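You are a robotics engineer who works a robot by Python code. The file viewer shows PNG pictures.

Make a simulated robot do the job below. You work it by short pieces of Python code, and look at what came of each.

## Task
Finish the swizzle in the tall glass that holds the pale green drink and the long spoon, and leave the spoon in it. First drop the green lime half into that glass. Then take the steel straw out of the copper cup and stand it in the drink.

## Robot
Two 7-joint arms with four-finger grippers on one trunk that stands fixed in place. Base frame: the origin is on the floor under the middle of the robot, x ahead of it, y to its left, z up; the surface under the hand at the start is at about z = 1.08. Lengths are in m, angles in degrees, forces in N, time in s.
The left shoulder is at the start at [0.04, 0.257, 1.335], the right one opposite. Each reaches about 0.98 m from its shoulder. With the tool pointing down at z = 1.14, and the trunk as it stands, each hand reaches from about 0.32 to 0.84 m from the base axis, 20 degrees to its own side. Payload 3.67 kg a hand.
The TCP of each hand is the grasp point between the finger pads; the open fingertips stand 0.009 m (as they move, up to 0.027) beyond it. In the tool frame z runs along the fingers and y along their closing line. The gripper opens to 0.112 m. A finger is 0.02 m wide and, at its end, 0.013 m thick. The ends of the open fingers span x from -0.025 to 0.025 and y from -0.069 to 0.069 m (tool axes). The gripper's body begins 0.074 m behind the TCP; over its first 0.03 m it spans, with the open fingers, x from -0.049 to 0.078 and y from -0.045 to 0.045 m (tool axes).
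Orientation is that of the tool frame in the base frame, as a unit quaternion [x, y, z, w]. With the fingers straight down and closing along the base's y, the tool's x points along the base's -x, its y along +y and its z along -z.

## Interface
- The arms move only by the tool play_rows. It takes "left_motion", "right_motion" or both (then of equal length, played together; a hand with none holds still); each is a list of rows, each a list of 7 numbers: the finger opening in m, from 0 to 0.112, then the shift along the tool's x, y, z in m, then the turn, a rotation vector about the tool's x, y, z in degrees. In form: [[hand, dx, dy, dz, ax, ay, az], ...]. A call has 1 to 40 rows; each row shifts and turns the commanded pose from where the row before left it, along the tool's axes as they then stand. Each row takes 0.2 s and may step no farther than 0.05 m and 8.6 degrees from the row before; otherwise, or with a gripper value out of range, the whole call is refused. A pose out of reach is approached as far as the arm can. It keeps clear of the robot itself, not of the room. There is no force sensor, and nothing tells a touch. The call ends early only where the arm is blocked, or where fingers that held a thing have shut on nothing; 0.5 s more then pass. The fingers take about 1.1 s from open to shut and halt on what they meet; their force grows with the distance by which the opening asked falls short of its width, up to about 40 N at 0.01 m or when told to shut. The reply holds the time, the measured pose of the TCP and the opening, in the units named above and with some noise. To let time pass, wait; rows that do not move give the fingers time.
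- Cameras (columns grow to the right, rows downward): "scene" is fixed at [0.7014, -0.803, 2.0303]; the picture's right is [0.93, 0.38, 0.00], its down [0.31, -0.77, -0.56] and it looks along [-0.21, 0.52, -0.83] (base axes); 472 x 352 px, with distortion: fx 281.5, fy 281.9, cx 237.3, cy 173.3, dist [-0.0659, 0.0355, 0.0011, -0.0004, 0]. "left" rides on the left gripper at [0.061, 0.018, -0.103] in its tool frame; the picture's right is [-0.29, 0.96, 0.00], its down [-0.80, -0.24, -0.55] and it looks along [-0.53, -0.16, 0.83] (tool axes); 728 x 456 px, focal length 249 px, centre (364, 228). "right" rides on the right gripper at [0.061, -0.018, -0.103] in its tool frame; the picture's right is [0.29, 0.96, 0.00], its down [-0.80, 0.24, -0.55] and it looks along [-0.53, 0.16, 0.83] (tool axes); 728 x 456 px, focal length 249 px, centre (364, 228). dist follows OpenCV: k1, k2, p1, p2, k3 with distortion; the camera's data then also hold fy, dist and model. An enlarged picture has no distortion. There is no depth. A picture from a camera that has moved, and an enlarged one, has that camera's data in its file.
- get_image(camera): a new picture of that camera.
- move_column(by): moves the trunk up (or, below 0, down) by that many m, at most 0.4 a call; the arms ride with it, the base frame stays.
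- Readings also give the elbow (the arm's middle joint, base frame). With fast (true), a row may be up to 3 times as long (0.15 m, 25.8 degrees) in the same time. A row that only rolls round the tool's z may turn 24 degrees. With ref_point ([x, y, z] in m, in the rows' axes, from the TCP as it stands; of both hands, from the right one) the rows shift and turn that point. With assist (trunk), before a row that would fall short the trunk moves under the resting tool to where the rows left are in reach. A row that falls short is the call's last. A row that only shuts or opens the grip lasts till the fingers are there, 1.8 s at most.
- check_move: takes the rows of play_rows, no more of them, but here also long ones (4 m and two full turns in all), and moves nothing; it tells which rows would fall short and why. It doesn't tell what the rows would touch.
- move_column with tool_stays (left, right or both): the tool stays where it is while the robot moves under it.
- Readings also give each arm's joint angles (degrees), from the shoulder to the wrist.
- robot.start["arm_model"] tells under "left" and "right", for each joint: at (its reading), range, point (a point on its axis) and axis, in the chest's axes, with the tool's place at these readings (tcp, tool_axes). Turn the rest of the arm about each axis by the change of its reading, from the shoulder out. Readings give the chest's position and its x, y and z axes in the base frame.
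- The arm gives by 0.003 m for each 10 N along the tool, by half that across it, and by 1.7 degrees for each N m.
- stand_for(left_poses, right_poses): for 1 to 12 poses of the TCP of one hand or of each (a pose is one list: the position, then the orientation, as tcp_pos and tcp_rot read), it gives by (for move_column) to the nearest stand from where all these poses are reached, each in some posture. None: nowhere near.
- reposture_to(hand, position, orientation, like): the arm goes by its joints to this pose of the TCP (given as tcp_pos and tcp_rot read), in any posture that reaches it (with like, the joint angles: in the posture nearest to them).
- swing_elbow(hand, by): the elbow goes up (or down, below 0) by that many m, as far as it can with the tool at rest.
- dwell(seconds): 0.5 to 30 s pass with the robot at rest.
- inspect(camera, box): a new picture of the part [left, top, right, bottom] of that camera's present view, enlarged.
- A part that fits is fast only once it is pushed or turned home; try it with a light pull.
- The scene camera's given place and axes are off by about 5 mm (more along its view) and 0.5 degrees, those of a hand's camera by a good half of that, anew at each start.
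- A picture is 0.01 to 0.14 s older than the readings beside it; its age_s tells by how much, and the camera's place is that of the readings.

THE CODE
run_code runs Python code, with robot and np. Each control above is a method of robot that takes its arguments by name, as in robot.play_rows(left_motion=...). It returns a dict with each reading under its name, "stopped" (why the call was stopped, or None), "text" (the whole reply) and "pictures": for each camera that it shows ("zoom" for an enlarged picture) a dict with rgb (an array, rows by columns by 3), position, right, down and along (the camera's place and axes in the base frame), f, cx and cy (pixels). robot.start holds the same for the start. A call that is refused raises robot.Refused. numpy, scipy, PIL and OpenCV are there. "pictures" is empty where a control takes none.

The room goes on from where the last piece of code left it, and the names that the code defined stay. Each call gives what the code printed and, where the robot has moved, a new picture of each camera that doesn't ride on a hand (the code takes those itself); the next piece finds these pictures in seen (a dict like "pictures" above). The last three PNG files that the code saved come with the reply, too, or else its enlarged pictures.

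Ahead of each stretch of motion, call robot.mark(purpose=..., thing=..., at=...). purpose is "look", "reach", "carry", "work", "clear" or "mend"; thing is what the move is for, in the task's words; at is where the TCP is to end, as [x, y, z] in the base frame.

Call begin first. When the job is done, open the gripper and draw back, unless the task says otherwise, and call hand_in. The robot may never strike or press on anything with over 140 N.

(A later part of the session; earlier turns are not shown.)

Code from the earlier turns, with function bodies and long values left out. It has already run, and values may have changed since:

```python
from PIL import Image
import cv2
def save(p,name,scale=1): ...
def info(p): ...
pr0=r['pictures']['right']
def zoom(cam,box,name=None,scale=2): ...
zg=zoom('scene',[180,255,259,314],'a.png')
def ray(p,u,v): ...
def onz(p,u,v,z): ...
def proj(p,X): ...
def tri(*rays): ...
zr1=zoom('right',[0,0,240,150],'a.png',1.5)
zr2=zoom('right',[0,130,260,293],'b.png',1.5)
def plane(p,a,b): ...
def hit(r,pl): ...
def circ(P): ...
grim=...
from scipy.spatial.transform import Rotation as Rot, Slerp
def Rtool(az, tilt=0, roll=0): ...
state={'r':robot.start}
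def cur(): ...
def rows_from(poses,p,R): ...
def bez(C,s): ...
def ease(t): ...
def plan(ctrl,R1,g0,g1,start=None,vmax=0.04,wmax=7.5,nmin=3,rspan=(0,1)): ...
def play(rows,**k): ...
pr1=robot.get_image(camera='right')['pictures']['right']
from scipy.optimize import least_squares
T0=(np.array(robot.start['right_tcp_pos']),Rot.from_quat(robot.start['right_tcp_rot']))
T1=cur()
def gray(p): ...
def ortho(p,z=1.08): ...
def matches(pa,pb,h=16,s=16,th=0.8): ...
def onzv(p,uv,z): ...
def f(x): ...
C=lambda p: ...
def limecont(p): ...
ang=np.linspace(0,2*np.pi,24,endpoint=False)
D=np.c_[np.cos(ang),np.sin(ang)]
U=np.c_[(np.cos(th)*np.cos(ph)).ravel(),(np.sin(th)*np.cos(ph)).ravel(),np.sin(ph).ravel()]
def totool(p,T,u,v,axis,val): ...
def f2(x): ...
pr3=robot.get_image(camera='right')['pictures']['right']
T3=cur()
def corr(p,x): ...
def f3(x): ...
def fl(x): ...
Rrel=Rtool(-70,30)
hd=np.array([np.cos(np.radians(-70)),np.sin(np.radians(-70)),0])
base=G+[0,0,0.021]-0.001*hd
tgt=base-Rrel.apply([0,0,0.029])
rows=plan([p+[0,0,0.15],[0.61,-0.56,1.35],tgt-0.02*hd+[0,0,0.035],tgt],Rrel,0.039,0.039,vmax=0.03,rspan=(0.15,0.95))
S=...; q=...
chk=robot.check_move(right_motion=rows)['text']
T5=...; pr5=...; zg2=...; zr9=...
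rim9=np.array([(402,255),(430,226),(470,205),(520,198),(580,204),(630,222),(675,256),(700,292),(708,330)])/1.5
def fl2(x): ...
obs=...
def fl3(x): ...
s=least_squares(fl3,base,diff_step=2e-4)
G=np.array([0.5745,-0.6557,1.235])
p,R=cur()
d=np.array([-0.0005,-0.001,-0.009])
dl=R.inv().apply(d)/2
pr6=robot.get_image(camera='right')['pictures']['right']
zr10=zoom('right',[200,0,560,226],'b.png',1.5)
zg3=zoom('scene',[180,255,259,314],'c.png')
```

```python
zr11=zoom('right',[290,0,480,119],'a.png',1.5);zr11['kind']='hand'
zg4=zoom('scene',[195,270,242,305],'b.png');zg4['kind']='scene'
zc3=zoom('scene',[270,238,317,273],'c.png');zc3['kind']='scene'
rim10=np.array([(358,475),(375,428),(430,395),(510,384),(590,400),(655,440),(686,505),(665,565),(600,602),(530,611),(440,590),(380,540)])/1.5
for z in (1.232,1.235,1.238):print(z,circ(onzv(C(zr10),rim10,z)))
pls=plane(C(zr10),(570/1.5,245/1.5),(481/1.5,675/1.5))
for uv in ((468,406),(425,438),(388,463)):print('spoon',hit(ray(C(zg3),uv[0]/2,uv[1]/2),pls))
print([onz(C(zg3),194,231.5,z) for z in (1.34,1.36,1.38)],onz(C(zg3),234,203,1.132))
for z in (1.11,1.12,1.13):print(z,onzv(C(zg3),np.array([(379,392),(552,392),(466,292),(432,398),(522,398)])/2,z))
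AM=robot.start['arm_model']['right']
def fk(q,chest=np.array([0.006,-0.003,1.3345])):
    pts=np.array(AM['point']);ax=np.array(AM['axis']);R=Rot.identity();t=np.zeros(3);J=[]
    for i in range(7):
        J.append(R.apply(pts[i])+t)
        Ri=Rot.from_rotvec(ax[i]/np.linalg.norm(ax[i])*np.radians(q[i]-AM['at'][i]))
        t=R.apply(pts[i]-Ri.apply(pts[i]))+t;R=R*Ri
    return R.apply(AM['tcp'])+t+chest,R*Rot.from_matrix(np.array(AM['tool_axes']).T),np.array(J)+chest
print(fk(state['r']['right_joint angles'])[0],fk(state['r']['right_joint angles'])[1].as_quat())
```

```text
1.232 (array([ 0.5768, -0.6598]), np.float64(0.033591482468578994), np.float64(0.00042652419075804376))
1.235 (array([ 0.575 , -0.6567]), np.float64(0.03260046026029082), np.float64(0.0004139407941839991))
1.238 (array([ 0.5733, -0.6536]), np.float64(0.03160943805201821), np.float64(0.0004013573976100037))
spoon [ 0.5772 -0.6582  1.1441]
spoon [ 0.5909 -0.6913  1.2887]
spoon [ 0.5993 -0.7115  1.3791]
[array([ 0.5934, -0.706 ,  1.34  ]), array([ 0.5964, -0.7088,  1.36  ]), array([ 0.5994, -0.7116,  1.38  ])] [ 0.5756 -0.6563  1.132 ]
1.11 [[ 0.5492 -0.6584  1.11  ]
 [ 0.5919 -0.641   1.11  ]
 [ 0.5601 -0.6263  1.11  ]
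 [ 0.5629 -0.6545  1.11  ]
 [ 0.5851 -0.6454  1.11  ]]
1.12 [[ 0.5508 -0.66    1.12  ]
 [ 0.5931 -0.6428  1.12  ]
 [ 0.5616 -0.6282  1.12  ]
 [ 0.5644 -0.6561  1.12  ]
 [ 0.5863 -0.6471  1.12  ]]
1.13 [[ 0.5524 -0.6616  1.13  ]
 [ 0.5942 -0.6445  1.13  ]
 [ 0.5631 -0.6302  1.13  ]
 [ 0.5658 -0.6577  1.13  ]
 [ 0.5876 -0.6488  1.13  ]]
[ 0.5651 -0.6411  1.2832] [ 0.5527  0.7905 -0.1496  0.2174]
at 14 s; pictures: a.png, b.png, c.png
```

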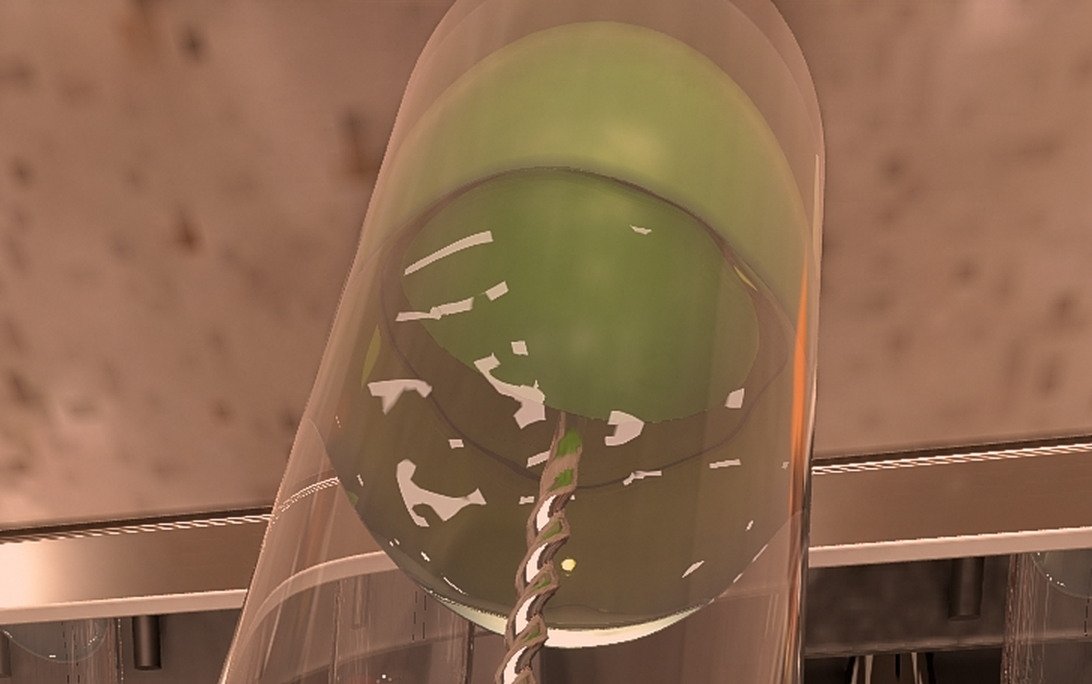

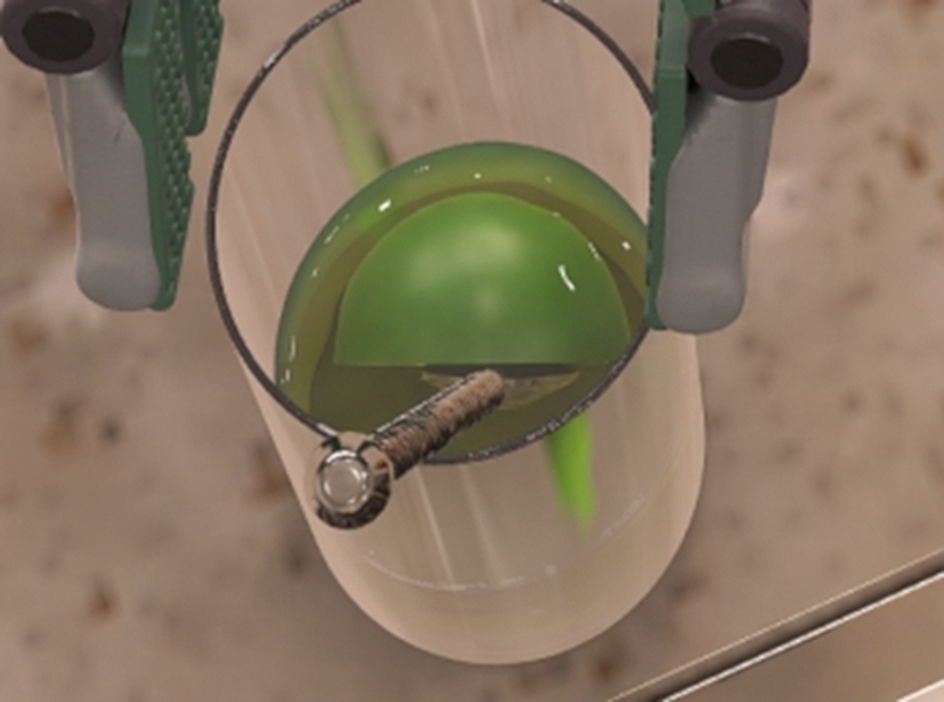

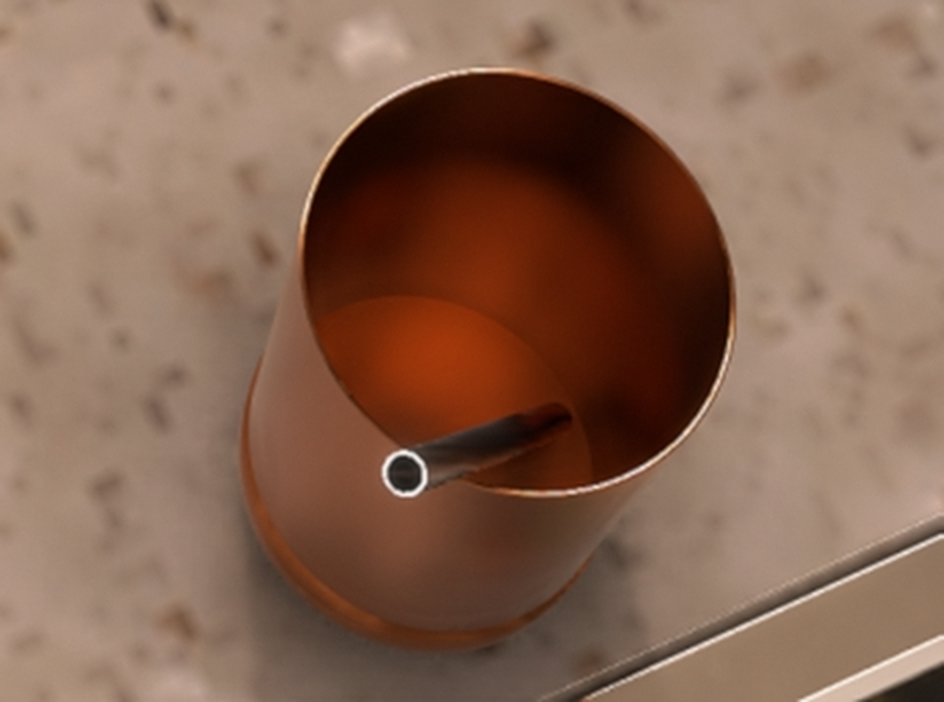

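```python
Stop=np.array([0.7436,-0.5394,1.2642]);Sbot=np.array([0.7778,-0.4586,1.085])
print(tri(ray(C(zr2),106/1.5,487/1.5),ray(C(zc3),404/2,473/2)),onz(C(zc3),552/2,420/2,1.085))
Sbot=onz(C(zc3),552/2,420/2,1.085)
su=(Stop-Sbot)/np.linalg.norm(Stop-Sbot);print(su,np.linalg.norm(Stop-Sbot))
def lean(u):
    ax=np.cross([0,0,1],u);n=np.linalg.norm(ax)
    return Rot.from_rotvec(ax/n*np.arcsin(n)) if n>1e-9 else Rot.identity()
lo,hi=np.array(AM['range']).T
def ik(p,R,q0):
    def e(q):
        a,B,J=fk(q);return np.r_[(a-p)*1000,np.degrees((B*R.inv()).as_rotvec())*3,(q-q0)*0.03]
    s=least_squares(e,np.clip(q0,lo+.01,hi-.01),bounds=(lo,hi));return s.x,np.linalg.norm(s.fun[:6])
def sim(poses,n=8):
    q=np.array(state['r']['right_joint angles']);p,R=cur();out=[]
    for g,p1,R1 in poses:
        sl=Slerp([0,1],Rot.concatenate([R,R1]));em=0
        for t in np.linspace(0,1,n+1)[1:]:
            q,e=ik(p+(p1-p)*t,sl(t),q);em=max(em,e)
        out.append((np.round(q).tolist(),round(em,1),np.round(fk(q)[2][3],2).tolist()));p,R=p1,R1
    return out
for az,t,az2 in ((-25,75,-40),(-10,75,-30),(0,75,-25),(-25,65,-40),(-10,65,-35)):
    Rg=lean(su)*Rtool(az,t);pg=Stop-su*0.016-Rg.apply([0,0,0.012])
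    Rp=Rtool(az2,t);pp=np.array([0.562,-0.67,1.276])-Rp.apply([0,0,0.012])
    poses=[(0.05,pg-Rg.apply([0,0,0.08]),Rg),(0.05,pg,Rg),(0,np.array([0.73,-0.49,1.41]),Rtool(az,t)),(0,pp+[0,0,0.175],Rp),(0,pp,Rp),(0.03,pp-Rp.apply([0,0,0.1]),Rp)]
    print(az,t,az2,Rg.apply([0,0,1]),round(np.degrees((cur()[1].inv()*Rg).magnitude())),robot.check_move(right_motion=rows_from(poses,*cur()))['text'])
    for o in sim(poses):print('   ',o)
```

```text
(array([ 0.7436, -0.5395,  1.2641]), [0.00020974233218212354, 0.00020974233218191892]) [ 0.7752 -0.4596  1.085 ]
[-0.1592 -0.4014  0.902 ] 0.19867836618641138
-25 75 -40 [ 0.9187 -0.2991 -0.258 ] 59 every row is in reach
    ([103.0, 86.0, -105.0, 116.0, -161.0, 49.0, -75.0], np.float64(0.0), [0.09, -0.61, 1.34])
    ([101.0, 76.0, -106.0, 100.0, -162.0, 42.0, -72.0], np.float64(0.0), [0.15, -0.59, 1.35])
    ([116.0, 69.0, -103.0, 100.0, -146.0, 60.0, -110.0], np.float64(0.0), [0.18, -0.57, 1.4])
    ([124.0, 95.0, -97.0, 112.0, -144.0, 70.0, -125.0], np.float64(0.0), [0.04, -0.61, 1.33])
    ([115.0, 103.0, -112.0, 119.0, -163.0, 59.0, -105.0], np.float64(0.0), [-0.0, -0.61, 1.3])
    ([116.0, 113.0, -107.0, 136.0, -160.0, 69.0, -110.0], np.float64(0.0), [-0.05, -0.59, 1.28])
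-10 75 -30 [ 0.9854 -0.0816 -0.1494] 72 right hand would fall short: row 1, 2 (row 1: joint 5 at its end (1 is at the shoulder); short by 0.004 m and 2.0 degrees; another posture of the arm reaches the last pose; with assist the robot looks for a place from which the rows are in reach)
    ([145.0, 97.0, -147.0, 113.0, -164.0, 25.0, -85.0], np.float64(1.7), [0.05, -0.61, 1.3])
    ([27.0, 71.0, -23.0, 98.0, -156.0, 26.0, -104.0], np.float64(6.5), [0.12, -0.59, 1.24])
    ([58.0, 66.0, -33.0, 100.0, -141.0, 56.0, -142.0], np.float64(0.0), [0.19, -0.57, 1.28])
    ([55.0, 108.0, -37.0, 112.0, -129.0, 49.0, -123.0], np.float64(0.0), [-0.02, -0.6, 1.41])
    ([56.0, 110.0, -63.0, 118.0, -161.0, 40.0, -93.0], np.float64(0.0), [-0.03, -0.6, 1.4])
    ([60.0, 125.0, -65.0, 135.0, -159.0, 41.0, -89.0], np.float64(0.0), [-0.11, -0.56, 1.44])
0 75 -25 [ 0.9943  0.0714 -0.0797] 81 right hand would fall short: row 2, 3 (row 2: joint 3, 5 at its end (1 is at the shoulder); short by 0.076 m and 0.0 degrees; another posture of the arm reaches the last pose; with assist the robot looks for a place from which the rows are in reach)
    ([143.0, 100.0, -147.0, 107.0, -164.0, 9.0, -90.0], np.float64(0.1), [0.04, -0.61, 1.29])
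    ([32.0, 77.0, -33.0, 94.0, -153.0, 9.0, -104.0], np.float64(10.9), [0.12, -0.6, 1.27])
    ([66.0, 73.0, -43.0, 97.0, -123.0, 44.0, -152.0], np.float64(0.0), [0.16, -0.59, 1.31])
    ([65.0, 107.0, -46.0, 111.0, -124.0, 46.0, -132.0], np.float64(0.0), [-0.02, -0.6, 1.39])
    ([67.0, 110.0, -72.0, 117.0, -158.0, 34.0, -101.0], np.float64(0.0), [-0.04, -0.6, 1.38])
    ([70.0, 126.0, -72.0, 133.0, -155.0, 34.0, -99.0], np.float64(0.0), [-0.13, -0.56, 1.41])
-25 65 -40 [ 0.8906 -0.2085 -0.4042] 55 every row is in reach
    ([107.0, 87.0, -102.0, 112.0, -138.0, 47.0, -94.0], np.float64(0.0), [0.09, -0.61, 1.35])
    ([103.0, 76.0, -104.0, 97.0, -140.0, 39.0, -91.0], np.float64(0.0), [0.15, -0.59, 1.35])
    ([117.0, 66.0, -101.0, 95.0, -132.0, 65.0, -119.0], np.float64(0.0), [0.19, -0.57, 1.41])
    ([126.0, 91.0, -95.0, 107.0, -133.0, 78.0, -131.0], np.float64(0.0), [0.06, -0.61, 1.35])
    ([116.0, 101.0, -108.0, 116.0, -147.0, 64.0, -115.0], np.float64(0.0), [0.01, -0.61, 1.31])
    ([119.0, 109.0, -102.0, 131.0, -143.0, 76.0, -118.0], np.float64(0.0), [-0.03, -0.6, 1.29])
-10 65 -35 [ 0.9532 -0.0044 -0.3023] 68 every row is in reach
    ([106.0, 93.0, -105.0, 109.0, -129.0, 25.0, -113.0], np.float64(0.0), [0.05, -0.61, 1.33])
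    ([103.0, 80.0, -107.0, 95.0, -134.0, 20.0, -105.0], np.float64(0.0), [0.13, -0.6, 1.35])
    ([119.0, 72.0, -102.0, 95.0, -120.0, 51.0, -136.0], np.float64(0.0), [0.17, -0.58, 1.4])
    ([128.0, 93.0, -96.0, 107.0, -129.0, 74.0, -136.0], np.float64(0.0), [0.05, -0.61, 1.34])
    ([118.0, 104.0, -109.0, 116.0, -144.0, 59.0, -121.0], np.float64(0.0), [-0.0, -0.61, 1.3])
    ([121.0, 113.0, -102.0, 131.0, -140.0, 70.0, -125.0], np.float64(0.0), [-0.05, -0.59, 1.28])
at 14 s; pictures: scene
```

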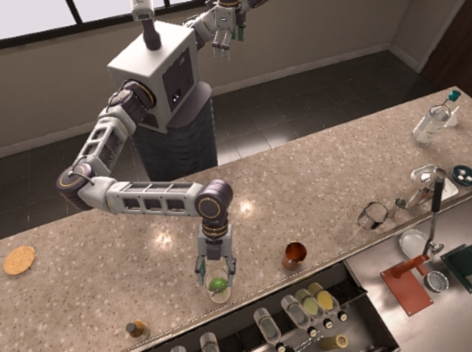

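```python
def handpts(g):
    P=[]
    for x in np.linspace(-.026,.026,7):
        for sg in (-1,1):
            for y in (0,.007,.013):
                for z in np.linspace(-.02,.027,8):P.append([x,sg*(g/2+y),z])
            for z in (-.025,-.045,-.07):P.append([x,sg*(g/2+.021),z])
    for x in np.linspace(-.049,.078,8):
        for y in np.linspace(-.045,.045,5):
            for z in (-.074,-.1,-.13):P.append([x,y,z])
    return np.array(P)
def segd(P,a,b):
    t=np.clip((P-a)@(b-a)/((b-a)@(b-a)),0,1);return np.linalg.norm(P-a-np.outer(t,b-a),axis=1).min()
def cyld(P,c,r,top): return np.hypot(np.maximum(np.linalg.norm(P[:,:2]-c[:2],axis=1)-r,0),np.maximum(P[:,2]-top,0)).min()
SP=(np.array([0.5756,-0.6563,1.132]),np.array([0.598,-0.7105,1.37]));CUP=np.array([0.7565,-0.474,1.179])
def walk(rows):
    q,S=cur()
    for w in rows:
        q=q+S.apply(w[1:4]);S=S*Rot.from_rotvec(w[4:],degrees=True);yield w[0],q,S
def clear(rows):
    out=[]
    for g,q,S in walk(rows):
        P=q+S.apply(handpts(max(g,0.007)));out.append([cyld(P,G,.034,1.236),segd(P,*SP)-.003,cyld(P,CUP,.035,1.18),segd(P,Sbot,Stop)-.0035])
    return np.array(out)
Rg=lean(su)*Rtool(-25,68);pg=Stop-su*0.016-Rg.apply([0,0,0.012])
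pre=pg-Rg.apply([0,0,0.045])
p,R=cur()
rows=plan([p+[-0.005,0.06,0.04],pre-Rg.apply([0,0,0.06]),pre],Rg,0.062,0.045,vmax=0.03,rspan=(0.05,1))
print(len(rows),clear(rows))
chk=robot.check_move(right_motion=rows)['text'];print(chk)
if 'every row' in chk and clear(rows).min()>0.004:
    robot.mark(purpose='reach',thing='steel straw',at=pg.tolist())
    r=play(rows)
    pr7=robot.get_image(camera='right')['pictures']['right'];save(pr7,'a.png',1.5);pr7['kind']='hand';T7=cur()
    zr12=zoom('right',[170,0,570,250],'b.png',1.5);zr12['kind']='hand'
    zs2=zoom('scene',[190,215,330,320],'c.png');zs2['kind']='scene'
```

```text
12 [[0.0087 0.0304 0.1813 0.1447]
 [0.0143 0.0348 0.1769 0.1436]
 [0.0209 0.0389 0.1684 0.1384]
 [0.0271 0.049  0.1562 0.1238]
 [0.0345 0.0617 0.1407 0.106 ]
 [0.0478 0.0814 0.1237 0.0874]
 [0.0669 0.104  0.1074 0.0707]
 [0.0877 0.1257 0.0937 0.058 ]
 [0.095  0.1335 0.0817 0.0461]
 [0.099  0.1352 0.074  0.037 ]
 [0.099  0.1323 0.0666 0.0314]
 [0.0979 0.1311 0.0643 0.0295]]
every row is in reach
clock: 16.3
left_tcp_pos: [0.3513, -0.0243, 1.5109]
left_tcp_rot: [0.0, 1.0, 0.0, -0.001]
left_grip_width: 0.1119
left_joint angles: [125.9, 17.2, -70.5, 91.0, -51.4, 115.0, -91.2]
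left_elbow: [0.3137, 0.332, 1.548]
right_tcp_pos: [0.696, -0.5196, 1.27]
right_tcp_rot: [0.298, 0.769, 0.063, 0.563]
right_grip_width: 0.0449
right_joint angles: [100.7, 83.0, -99.0, 107.8, -146.4, 44.5, -87.2]
right_elbow: [0.1143, -0.6, 1.3462]
right joints allow a turn about the tool's z of: [260.0, -90.0]
trunk travel left (down, up): [-0.455, 0.059]
chest position: [0.0057, -0.0037, 1.3347]
chest axes: [[1.0, 0.0, -0.004], [0.0, 1.0, 0.0021], [0.004, -0.0021, 1.0]]
at 16 s; pictures: scene, a.png, b.png, c.png
```

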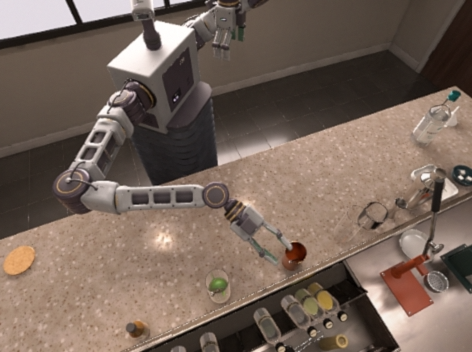

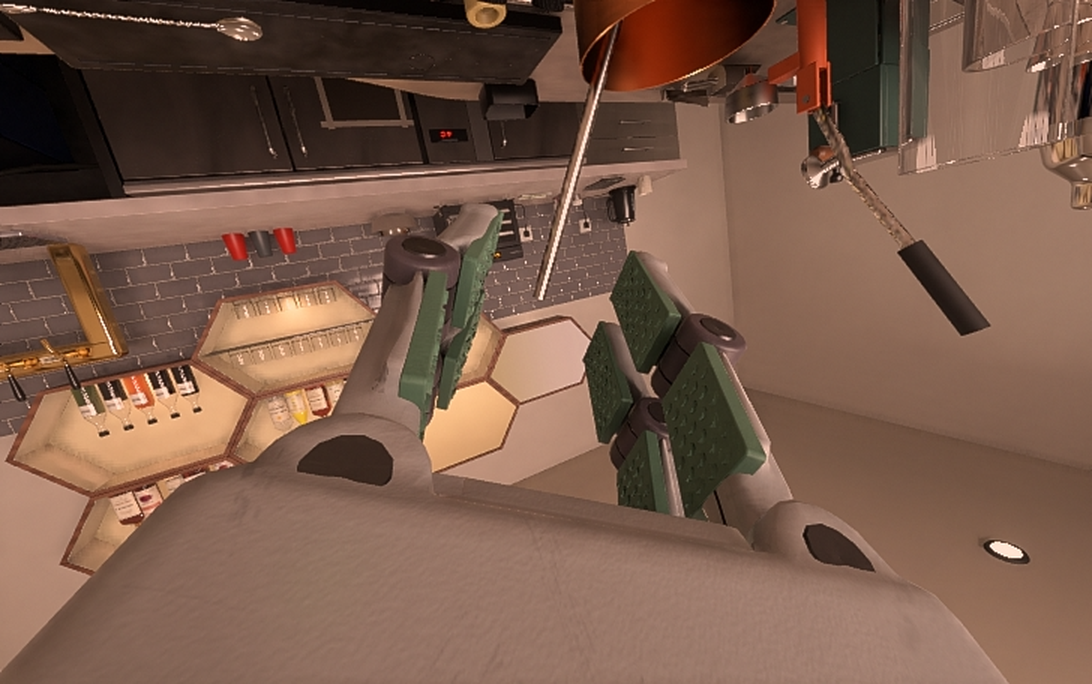

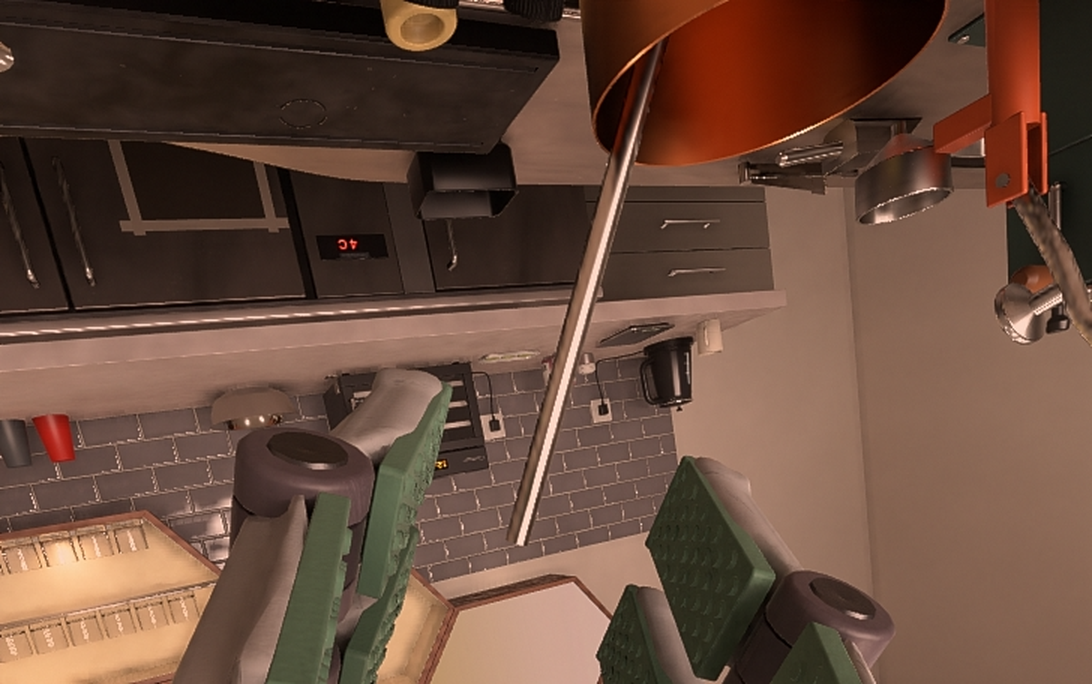

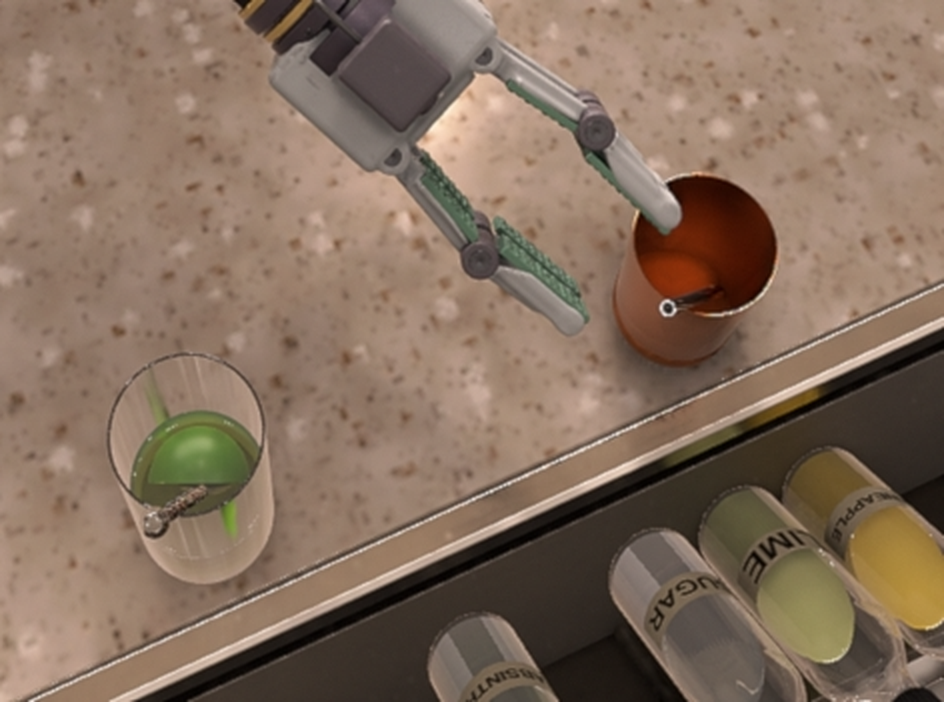

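```python
X,e=tri(ray(C(zr12),518/1.5,541/1.5),ray(C(zs2),668/2,308/2));print(X,e,Stop)
X2,e=tri(ray(C(zr12),518/1.5,541/1.5),ray(C(zc3),404/2,473/2),ray(C(zr2),106/1.5,487/1.5));print(X2,e)
print(proj(C(zr12),[Stop,Stop-su*0.05,Stop-su*0.1,Stop-su*0.13])*1.5)
o,d=ray(C(zr12),518/1.5,541/1.5);Xh=o+d*((X2-o)@d)
print('tool',T7[1].inv().apply(Xh-T7[0]),T7[1].inv().apply(X2-T7[0]))
pl=plane(C(zr12),(518/1.5,541/1.5),(648/1.5,60/1.5));print(np.degrees(np.arcsin(pl[1]@su)),T7[1].inv().apply(su))
for z in (1.086,1.09,1.094):print('inner bottom',z,circ(onzv(C(zr1),np.array([(188,5),(210,50),(225,95),(228,130),(218,165)])/1.5,z)))
```

```text
[ 0.7436 -0.5393  1.2625] [0.0003177358625846854, 0.0003177358625846563] [ 0.7436 -0.5394  1.2642]
[ 0.7438 -0.5396  1.2632] [0.0007664471505839278, 0.00046834018399961863, 0.0007799969238331539]
[[520.1297 548.0042]
 [576.1338 341.6954]
 [638.9041 110.4612]
 [680.3434 -42.1932]]
tool [-0.0134 -0.0011  0.0507] [-0.014  -0.0008  0.0503]
-0.00802093062435647 [-0.9284  0.001  -0.3716]
inner bottom 1.086 (array([ 0.5752, -0.6609]), np.float64(0.03355632302131615), np.float64(9.710144934293586e-05))
inner bottom 1.09 (array([ 0.5746, -0.6567]), np.float64(0.033187395729345384), np.float64(9.60338897439418e-05))
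inner bottom 1.094 (array([ 0.574 , -0.6525]), np.float64(0.03281846843737019), np.float64(9.49663301448866e-05))
at 16 s; pictures: none, as the robot has not moved
```

```python
p,R=cur()
tgt=p+R.apply([0.001,-0.001,0.0445])
robot.mark(purpose='reach',thing='steel straw',at=tgt.tolist())
r=play(plan([tgt],R,0.045,0.03,vmax=0.018))
pr8=robot.get_image(camera='right')['pictures']['right'];T8=cur()
zr13=zoom('right',[170,0,570,250],'b.png',1.5);zr13['kind']='hand'
zs3=zoom('scene',[240,225,319,284],'c.png');zs3['kind']='scene'
print(T8[1].inv().apply(X2-T8[0]))
```

```text
clock: 17.5
left_tcp_pos: [0.3514, -0.0242, 1.5108]
left_tcp_rot: [0.0, 1.0, 0.0, -0.001]
left_grip_width: 0.1119
left_joint angles: [125.8, 17.3, -70.5, 91.3, -51.4, 114.9, -91.1]
left_elbow: [0.3134, 0.3303, 1.5466]
right_tcp_pos: [0.7367, -0.5314, 1.2532]
right_tcp_rot: [0.3, 0.77, 0.062, 0.56]
right_grip_width: 0.0297
right_joint angles: [101.0, 77.3, -102.5, 99.2, -147.1, 40.2, -85.5]
right_elbow: [0.1501, -0.5899, 1.3493]
right joints allow a turn about the tool's z of: [270.0, -90.0]
trunk travel left (down, up): [-0.455, 0.059]
chest position: [0.0061, -0.0027, 1.3378]
chest axes: [[1.0, -0.0001, -0.0044], [0.0001, 1.0, 0.0021], [0.0044, -0.0021, 1.0]]
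[-0.014   0.0004  0.0047]
at 17 s; pictures: scene, b.png, c.png
```

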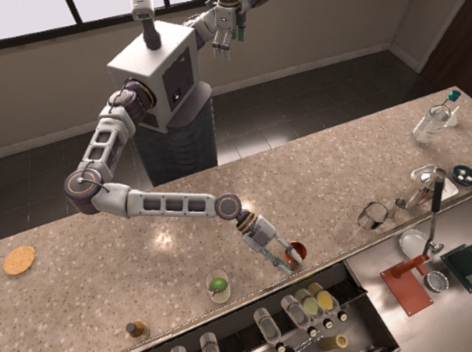

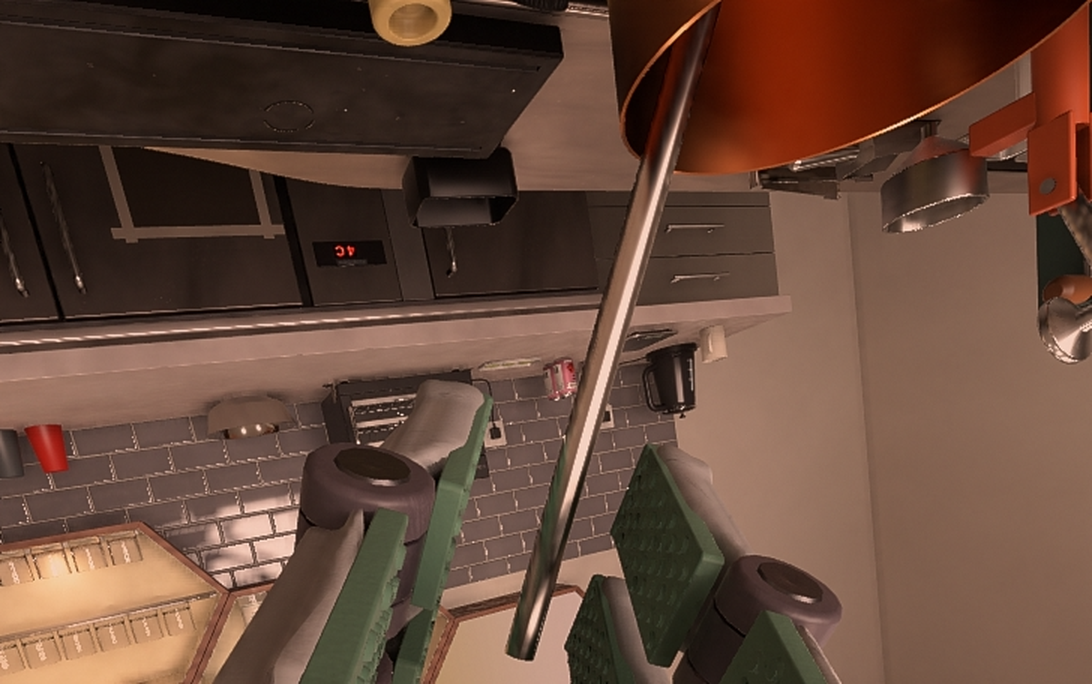

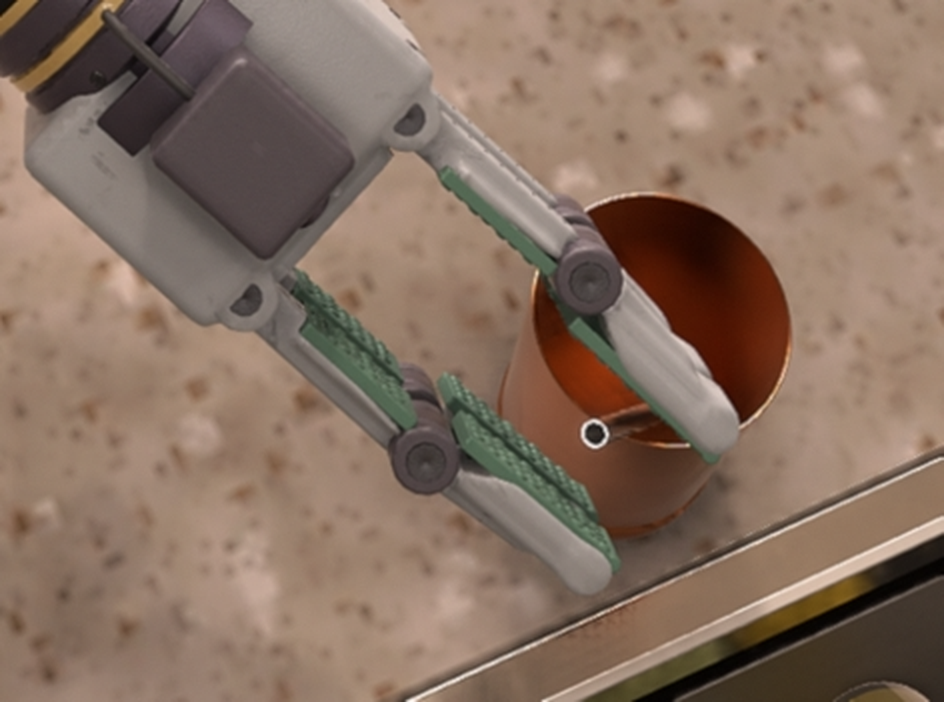

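```python
robot.mark(purpose='reach',thing='steel straw',at=cur()[0].tolist())
r=play([[0.0,0,0,0,0,0,0]]);T9=cur()
zr14=zoom('right',[170,0,570,250],'a.png',1.5);zr14['kind']='hand'
zs4=zoom('scene',[240,225,319,284],'b.png');zs4['kind']='scene'
zg5=zoom('scene',[195,270,242,305],'c.png');zg5['kind']='scene'
```

```text
clock: 18.2
left_tcp_pos: [0.3514, -0.024, 1.5108]
left_tcp_rot: [0.0, 1.0, 0.0, -0.001]
left_grip_width: 0.1119
left_joint angles: [125.7, 17.3, -70.5, 91.2, -51.4, 114.9, -91.1]
left_elbow: [0.3134, 0.3303, 1.5466]
right_tcp_pos: [0.7346, -0.5281, 1.2521]
right_tcp_rot: [0.3, 0.769, 0.064, 0.56]
right_grip_width: 0.006
right_joint angles: [101.0, 77.3, -102.5, 99.3, -147.0, 40.2, -85.5]
right_elbow: [0.1501, -0.5899, 1.3493]
right joints allow a turn about the tool's z of: [270.0, -90.0]
trunk travel left (down, up): [-0.455, 0.059]
chest position: [0.0058, -0.0024, 1.3378]
chest axes: [[1.0, 0.0001, -0.0041], [-0.0001, 1.0, 0.0019], [0.0041, -0.0019, 1.0]]
at 18 s; pictures: scene, a.png, b.png, c.png
```

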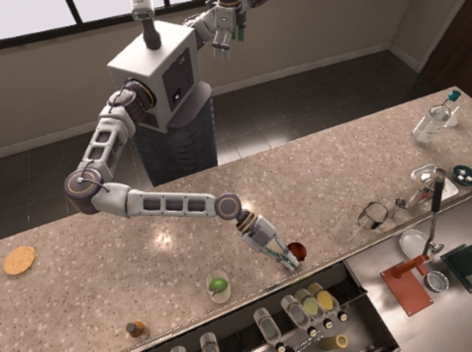

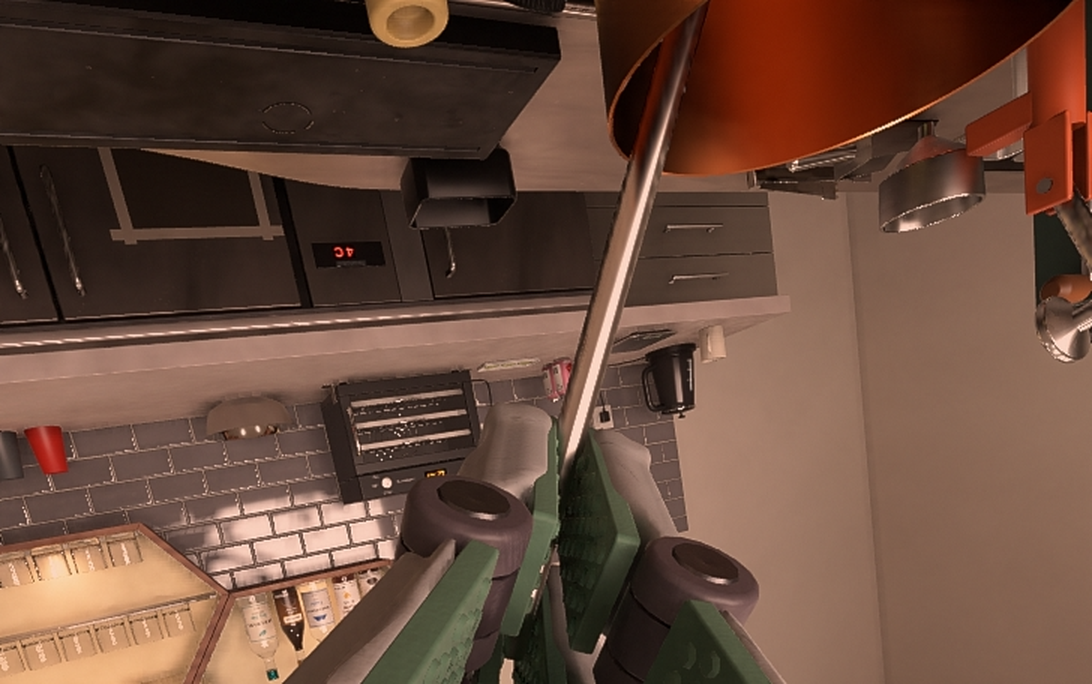

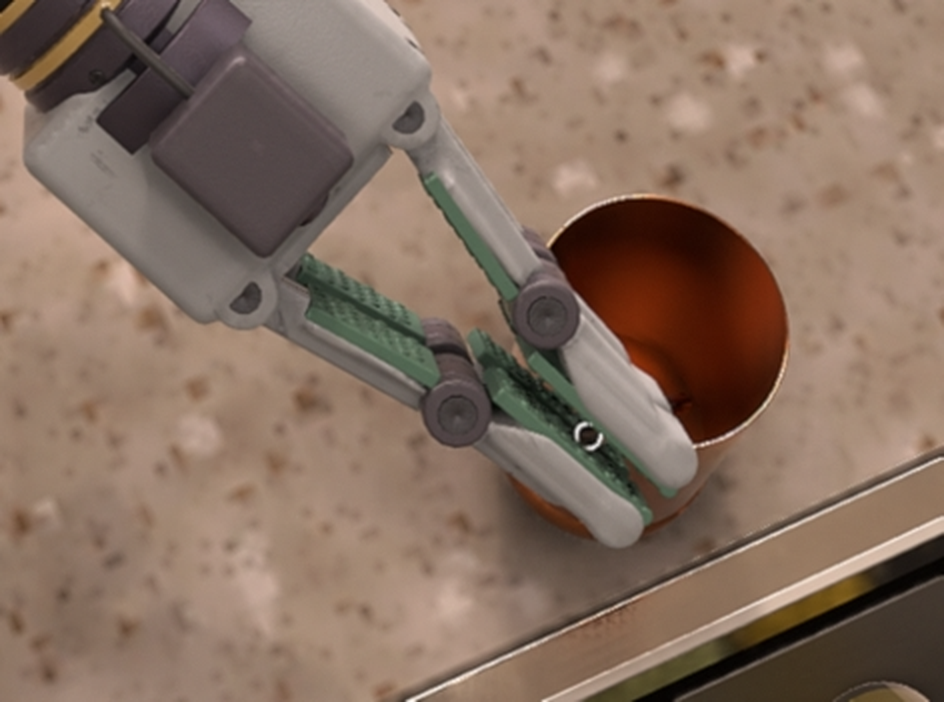

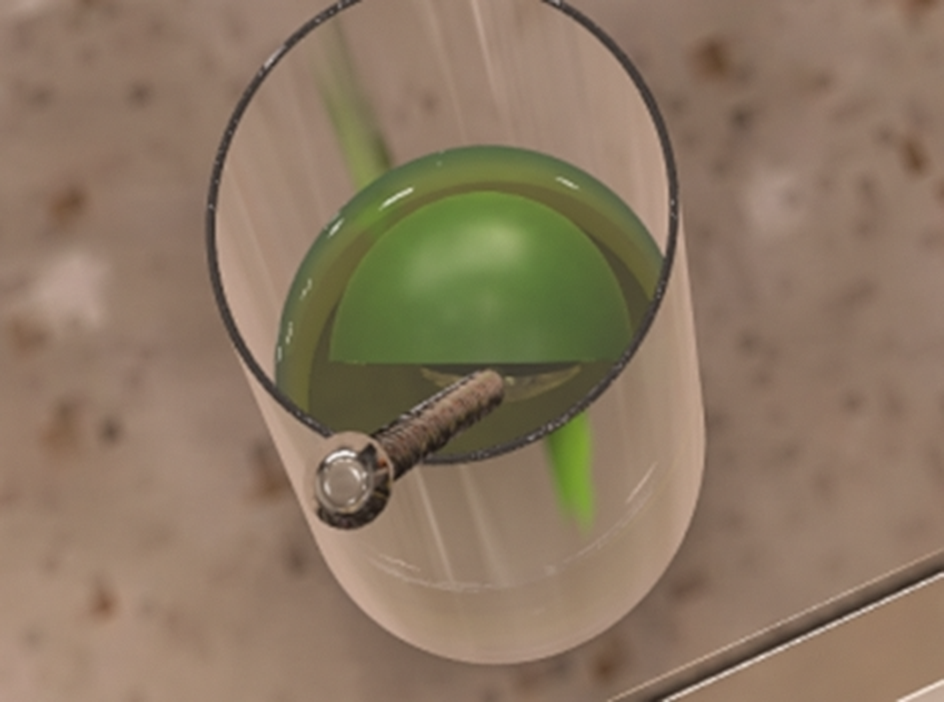

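```python
print(zr13['position'],zr14['position'],zr13['along'],zr14['along'])
for i in range(3):
    g=robot.get_image(camera='right');print(g['text'],g.keys(),g['pictures']['right']['position'])
for pp,T in ((pr0,T0),(pr1,T1),(pr3,T3),(pr5,T5),(zr12,T7),(zr13,T8),(zr14,T9)):print(T[1].inv().apply(np.array(pp['position'])-T[0]))
o,d=ray(C(zs4),588/2,436/2);Xn=o+d*((X2-o)@d);print(Xn,[T[1].inv().apply(Xn-T[0]) for T in (T8,T9)])
print([totool(C(zr13),T8,521/1.5,655/1.5,2,z) for z in (0.005,0.007)])
```

```text
[ 0.625  -0.4898  1.2308] [ 0.6232 -0.4886  1.232 ] [ 0.9141 -0.3501  0.2047] [ 0.9141 -0.3509  0.2035]
taken dict_keys(['stopped', 'text', 'taken', 'pictures']) [ 0.6232 -0.4886  1.232 ]
taken dict_keys(['stopped', 'text', 'taken', 'pictures']) [ 0.6232 -0.4886  1.232 ]
taken dict_keys(['stopped', 'text', 'taken', 'pictures']) [ 0.6232 -0.4886  1.232 ]
[ 0.0601 -0.0191 -0.1042]
[ 0.0613 -0.0175 -0.103 ]
[ 0.0615 -0.0186 -0.1021]
[ 0.0601 -0.0187 -0.1025]
[ 0.0613 -0.0191 -0.1024]
[ 0.0621 -0.0197 -0.1023]
[ 0.059  -0.0201 -0.1024]
[ 0.7423 -0.5403  1.2629] [array([-0.0138, -0.0008,  0.0036]), array([-0.0168, -0.0022,  0.0059])]
[array([-0.0139,  0.0004,  0.005 ]), array([-0.0153,  0.0008,  0.007 ])]
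at 18 s; pictures: none, as the robot has not moved
```

```python
Ttop=np.array([-0.015,0,0.005]);Td=np.array([0.9284,0,0.3716]);Ttip=Ttop+0.2*Td
sd=np.array([np.cos(np.radians(20)),np.sin(np.radians(20)),0])
def gc(f_,s_,z): return np.array([G[0],G[1],z])+f_*hd+s_*sd
def gco(X): return np.array([(X-G)@hd,(X-G)@sd,X[2]])
Bt=gc(0.014,-0.013,1.09);un=gc(0.003,-0.012,1.235)-Bt;un/=np.linalg.norm(un)
Rp=lean(un)*Rtool(-45,68.2)
entry=Bt+un*(1.257-1.09)/un[2]
# mean of the two readings of this pose
pm=(T8[0]+T9[0])/2;Rm=Slerp([0,1],Rot.concatenate([T8[1],T9[1]]))(0.5)
state['r']=dict(state['r']);state['r']['right_tcp_pos']=pm;state['r']['right_tcp_rot']=Rm.as_quat()
def plan_tip(ctrl,R1,g,vmax=0.04,wmax=7,rfun=lambda s:s):
    p,R=cur();t0=p+R.apply(Ttip);sl=Slerp([0,1],Rot.concatenate([R,R1]))
    for n in range(3,41):
        poses=[]
        for i in range(1,n+1):
            s=ease(i/n);S=sl(np.clip(rfun(s),0,1));poses.append((g,bez([t0]+list(ctrl),s)-S.apply(Ttip),S))
        rows=rows_from(poses,p,R);A=np.array(rows)
        if np.linalg.norm(A[:,1:4],axis=1).max()<=vmax and np.linalg.norm(A[:,4:],axis=1).max()<=wmax: break
    return rows
rows=plan_tip([[0.762,-0.485,1.19],[0.775,-0.46,1.29],[0.62,-0.58,1.32],entry+un*0.035,entry],Rp,0.0,vmax=0.033,rfun=lambda s:1-(1-s)**1.5)
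for (g,q,S),c in zip(walk(rows),clear(rows)):
    L=q+S.apply(Ttop+np.outer(np.linspace(0,.2,101),Td));tip=L[-1]
    inc=L[L[:,2]<1.181];cc=0.032-0.0033-np.linalg.norm(inc[:,:2]-CUP[:2],axis=1).max() if len(inc) else 9
    print(tip,round(cc,4),round(cyld(L,G,.034,1.236),3),round(segd(L,*SP)-.006,3),c[:3])
full=rows+rows_from([(0,Bt-Rp.apply(Ttip),Rp)],entry-Rp.apply(Ttip),Rp)
print(len(rows),robot.check_move(right_motion=full)['text'])
```

```text
[ 0.7737 -0.4589  1.0873] 0.003 0.174 0.207 [0.0998 0.1324 0.0472]
[ 0.7725 -0.4616  1.0995] 0.0072 0.176 0.208 [0.107  0.137  0.0595]
[ 0.7707 -0.4651  1.1183] 0.012 0.183 0.21 [0.1175 0.1449 0.0786]
[ 0.768  -0.4692  1.1424] 0.0162 0.191 0.213 [0.1307 0.1539 0.1037]
[ 0.7633 -0.4741  1.1698] 0.0219 0.198 0.216 [0.1443 0.1644 0.133 ]
[ 0.755  -0.4812  1.1983] 9 0.199 0.217 [0.1594 0.1774 0.1643]
[ 0.7416 -0.4919  1.2257] 9 0.192 0.214 [0.1752 0.1889 0.1954]
[ 0.7225 -0.5071  1.2499] 9 0.175 0.205 [0.1888 0.191  0.2246]
[ 0.6983 -0.5271  1.2691] 9 0.148 0.186 [0.199  0.1734 0.2487]
[ 0.6708 -0.5508  1.2824] 9 0.118 0.154 [0.2057 0.1533 0.2693]
[ 0.6429 -0.5762  1.2896] 9 0.089 0.12 [0.2092 0.1334 0.2872]
[ 0.6173 -0.6007  1.2912] 9 0.066 0.088 [0.2086 0.1161 0.3005]
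[ 0.5963 -0.6221  1.2883] 9 0.053 0.062 [0.2059 0.1027 0.3077]
[ 0.581  -0.6388  1.2825] 9 0.046 0.045 [0.2002 0.0929 0.3109]
[ 0.5713 -0.6503  1.2753] 9 0.039 0.035 [0.1928 0.0858 0.3105]
[ 0.5663 -0.6569  1.2682] 9 0.032 0.031 [0.1854 0.0804 0.3079]
[ 0.5643 -0.6599  1.2623] 9 0.026 0.028 [0.1794 0.0765 0.3045]
[ 0.5638 -0.6609  1.2584] 9 0.022 0.027 [0.1754 0.0741 0.3017]
[ 0.5638 -0.661   1.257 ] 9 0.021 0.027 [0.174  0.0733 0.3007]
19 every row is in reach
at 18 s; pictures: scene
```

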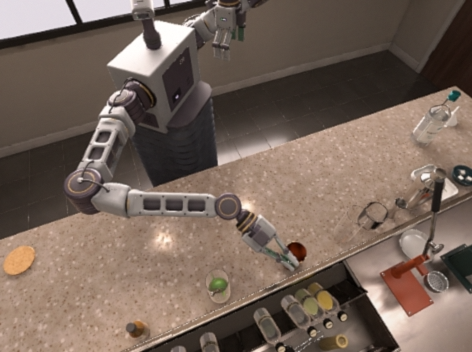

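```python
robot.mark(purpose='carry',thing='steel straw',at=(Bt-Rp.apply(Ttip)).tolist())
r=play(rows);T10=cur();print('tip',T10[0]+T10[1].apply(Ttip),entry)
pr9=robot.get_image(camera='right')['pictures']['right'];pr9['kind']='hand'
zr15=zoom('right',[170,0,570,250],'a.png',1.5);zr15['kind']='hand'
zs5=zoom('scene',[160,235,260,310],'b.png');zs5['kind']='scene'
zl2=zoom('left',[0,190,420,453],'c.png',1.5)
```

```text
clock: 22.3
left_tcp_pos: [0.3514, -0.0241, 1.5109]
left_tcp_rot: [0.0, 1.0, 0.0, -0.001]
left_grip_width: 0.1119
left_joint angles: [125.9, 17.2, -70.5, 90.7, -51.4, 115.2, -91.3]
left_elbow: [0.3128, 0.3308, 1.545]
right_tcp_pos: [0.5533, -0.6398, 1.4435]
right_tcp_rot: [0.299, 0.751, -0.239, 0.538]
right_grip_width: 0.006
right_joint angles: [121.4, 91.9, -94.8, 114.4, -144.9, 80.5, -121.8]
right_elbow: [0.0599, -0.6087, 1.3429]
right joints allow a turn about the tool's z of: [290.0, -50.0]
trunk travel left (down, up): [-0.455, 0.059]
chest position: [0.0059, -0.0024, 1.3336]
chest axes: [[1.0, 0.0, -0.0036], [0.0, 1.0, 0.0022], [0.0036, -0.0022, 1.0]]
tip [ 0.5647 -0.661   1.2568] [ 0.5638 -0.661   1.257 ]
at 22 s; pictures: scene, a.png, b.png, c.png
```

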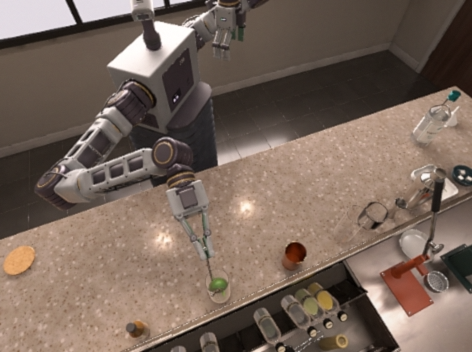

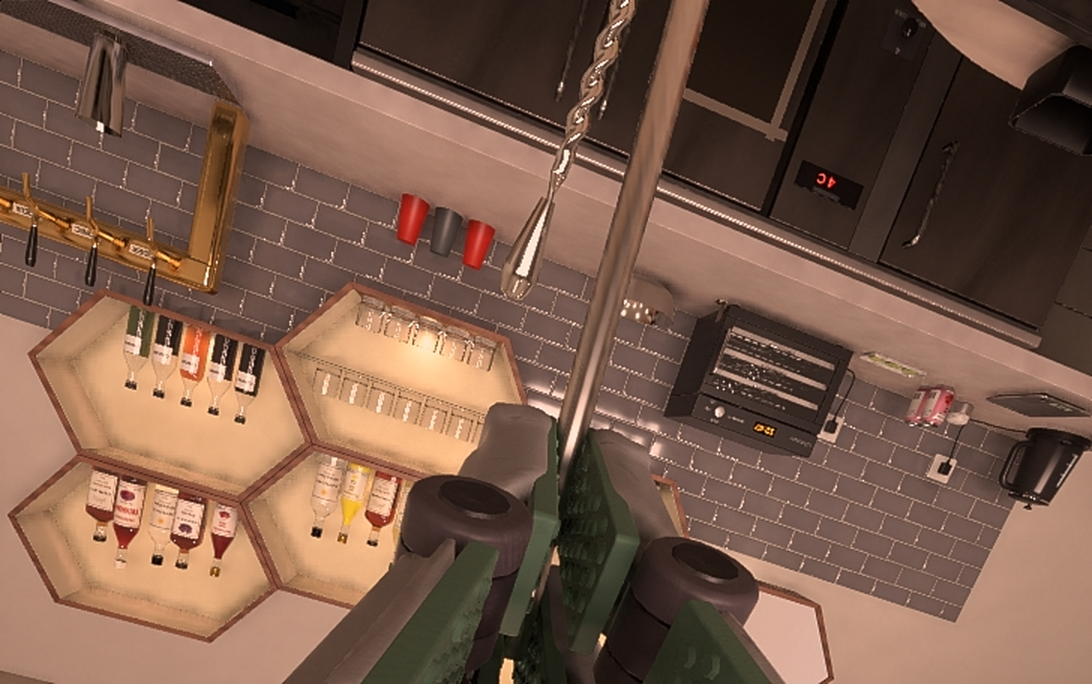

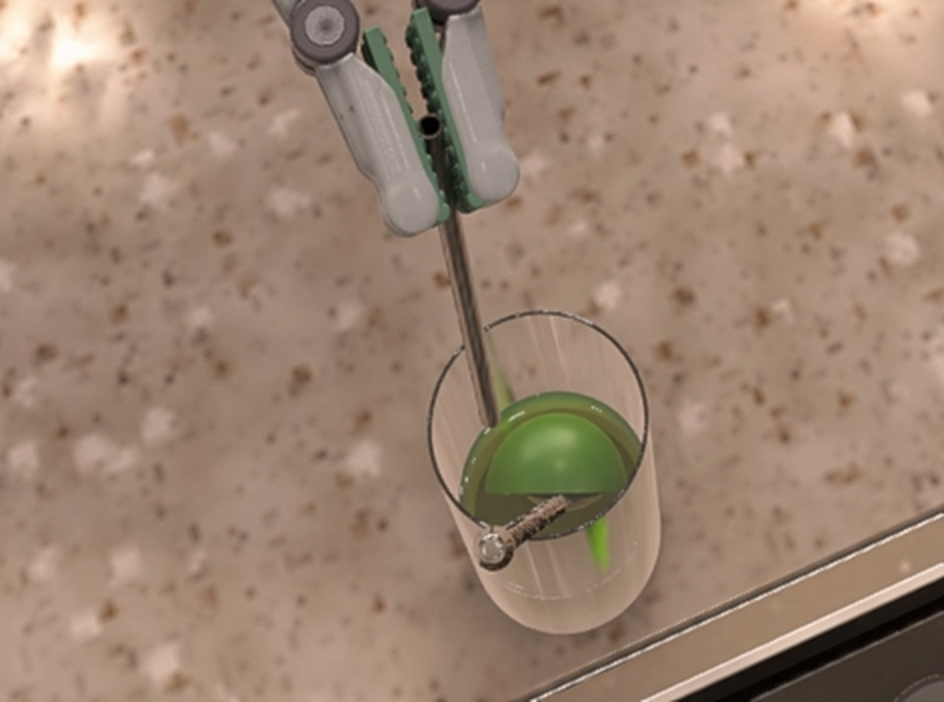

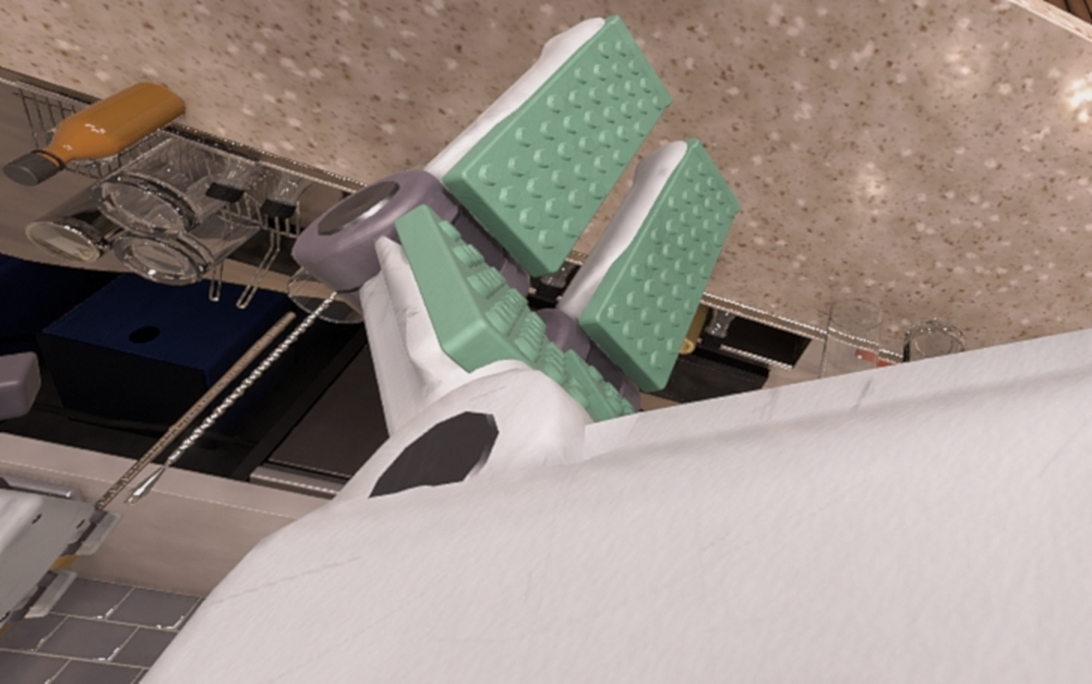

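```python
tipm=T10[0]+T10[1].apply(Ttip);topm=T10[0]+T10[1].apply(Ttop)
print(proj(C(zs5),[tipm,topm])*2, 'seen (490,421),(430,125)')
print(proj(zl2,[tipm,G])*1.5,'seen (291,315)')
Xt,e=tri(ray(C(zs5),490/2,421/2),ray(zl2,291/1.5,315/1.5));print(Xt,e,gco(Xt),gco(onz(C(zs5),215,62.5,topm[2])),gco(topm))
Xs,e=tri(ray(C(zs5),494/2,547/2),ray(C(zr15),515/1.5,285/1.5));print('spoon top',Xs,e,gco(Xs))
print(tri(ray(C(zs5),494/2,547/2),ray(zl2,135/1.5,497/1.5)))
SP=(SP[0],Xs)
im=cv2.resize(np.asarray(zg5['rgb']).astype(np.uint8),None,fx=2,fy=2)
for z in (1.235,1.14,1.115,1.09):
    u,v=proj(C(zg5),Bt+un*(z-1.09)/un[2])[0]*2;cv2.circle(im,(int(u),int(v)),20,(255,0,0),1)
Image.fromarray(im).save('a.png')
zl3=zoom('left',[80,270,200,345],'c.png',1.5)
im=cv2.resize(np.asarray(zl3['rgb']).astype(np.uint8),None,fx=1.5,fy=1.5)
for X_ in [tipm]+[G+0.0325*np.array([np.cos(a),np.sin(a),0]) for a in ang]:
    u,v=proj(zl3,X_)[0]*1.5;cv2.circle(im,(int(u),int(v)),2,(0,255,0),-1)
Image.fromarray(im).save('c.png')
```

```text
[[492.4052 412.5592]
 [435.2067 127.492 ]] seen (490,421),(430,125)
[[298.0696 311.8785]
 [332.803  297.1691]] seen (291,315)
[ 0.5648 -0.6643  1.2597] [0.00084812973447476, 0.0008481297344744934] [ 0.0047 -0.0121  1.2597] [-0.0144 -0.0113  1.4562] [-0.0139 -0.0101  1.4562]
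spoon top [ 0.5982 -0.7121  1.3803] [0.0012619796632207195, 0.0012619796632208954] [0.0612 0.003  1.3803]
(array([ 0.5988, -0.7117,  1.3818]), [0.0006213491453511683, 0.0006213491453512506])
at 22 s; pictures: a.png, c.png
```

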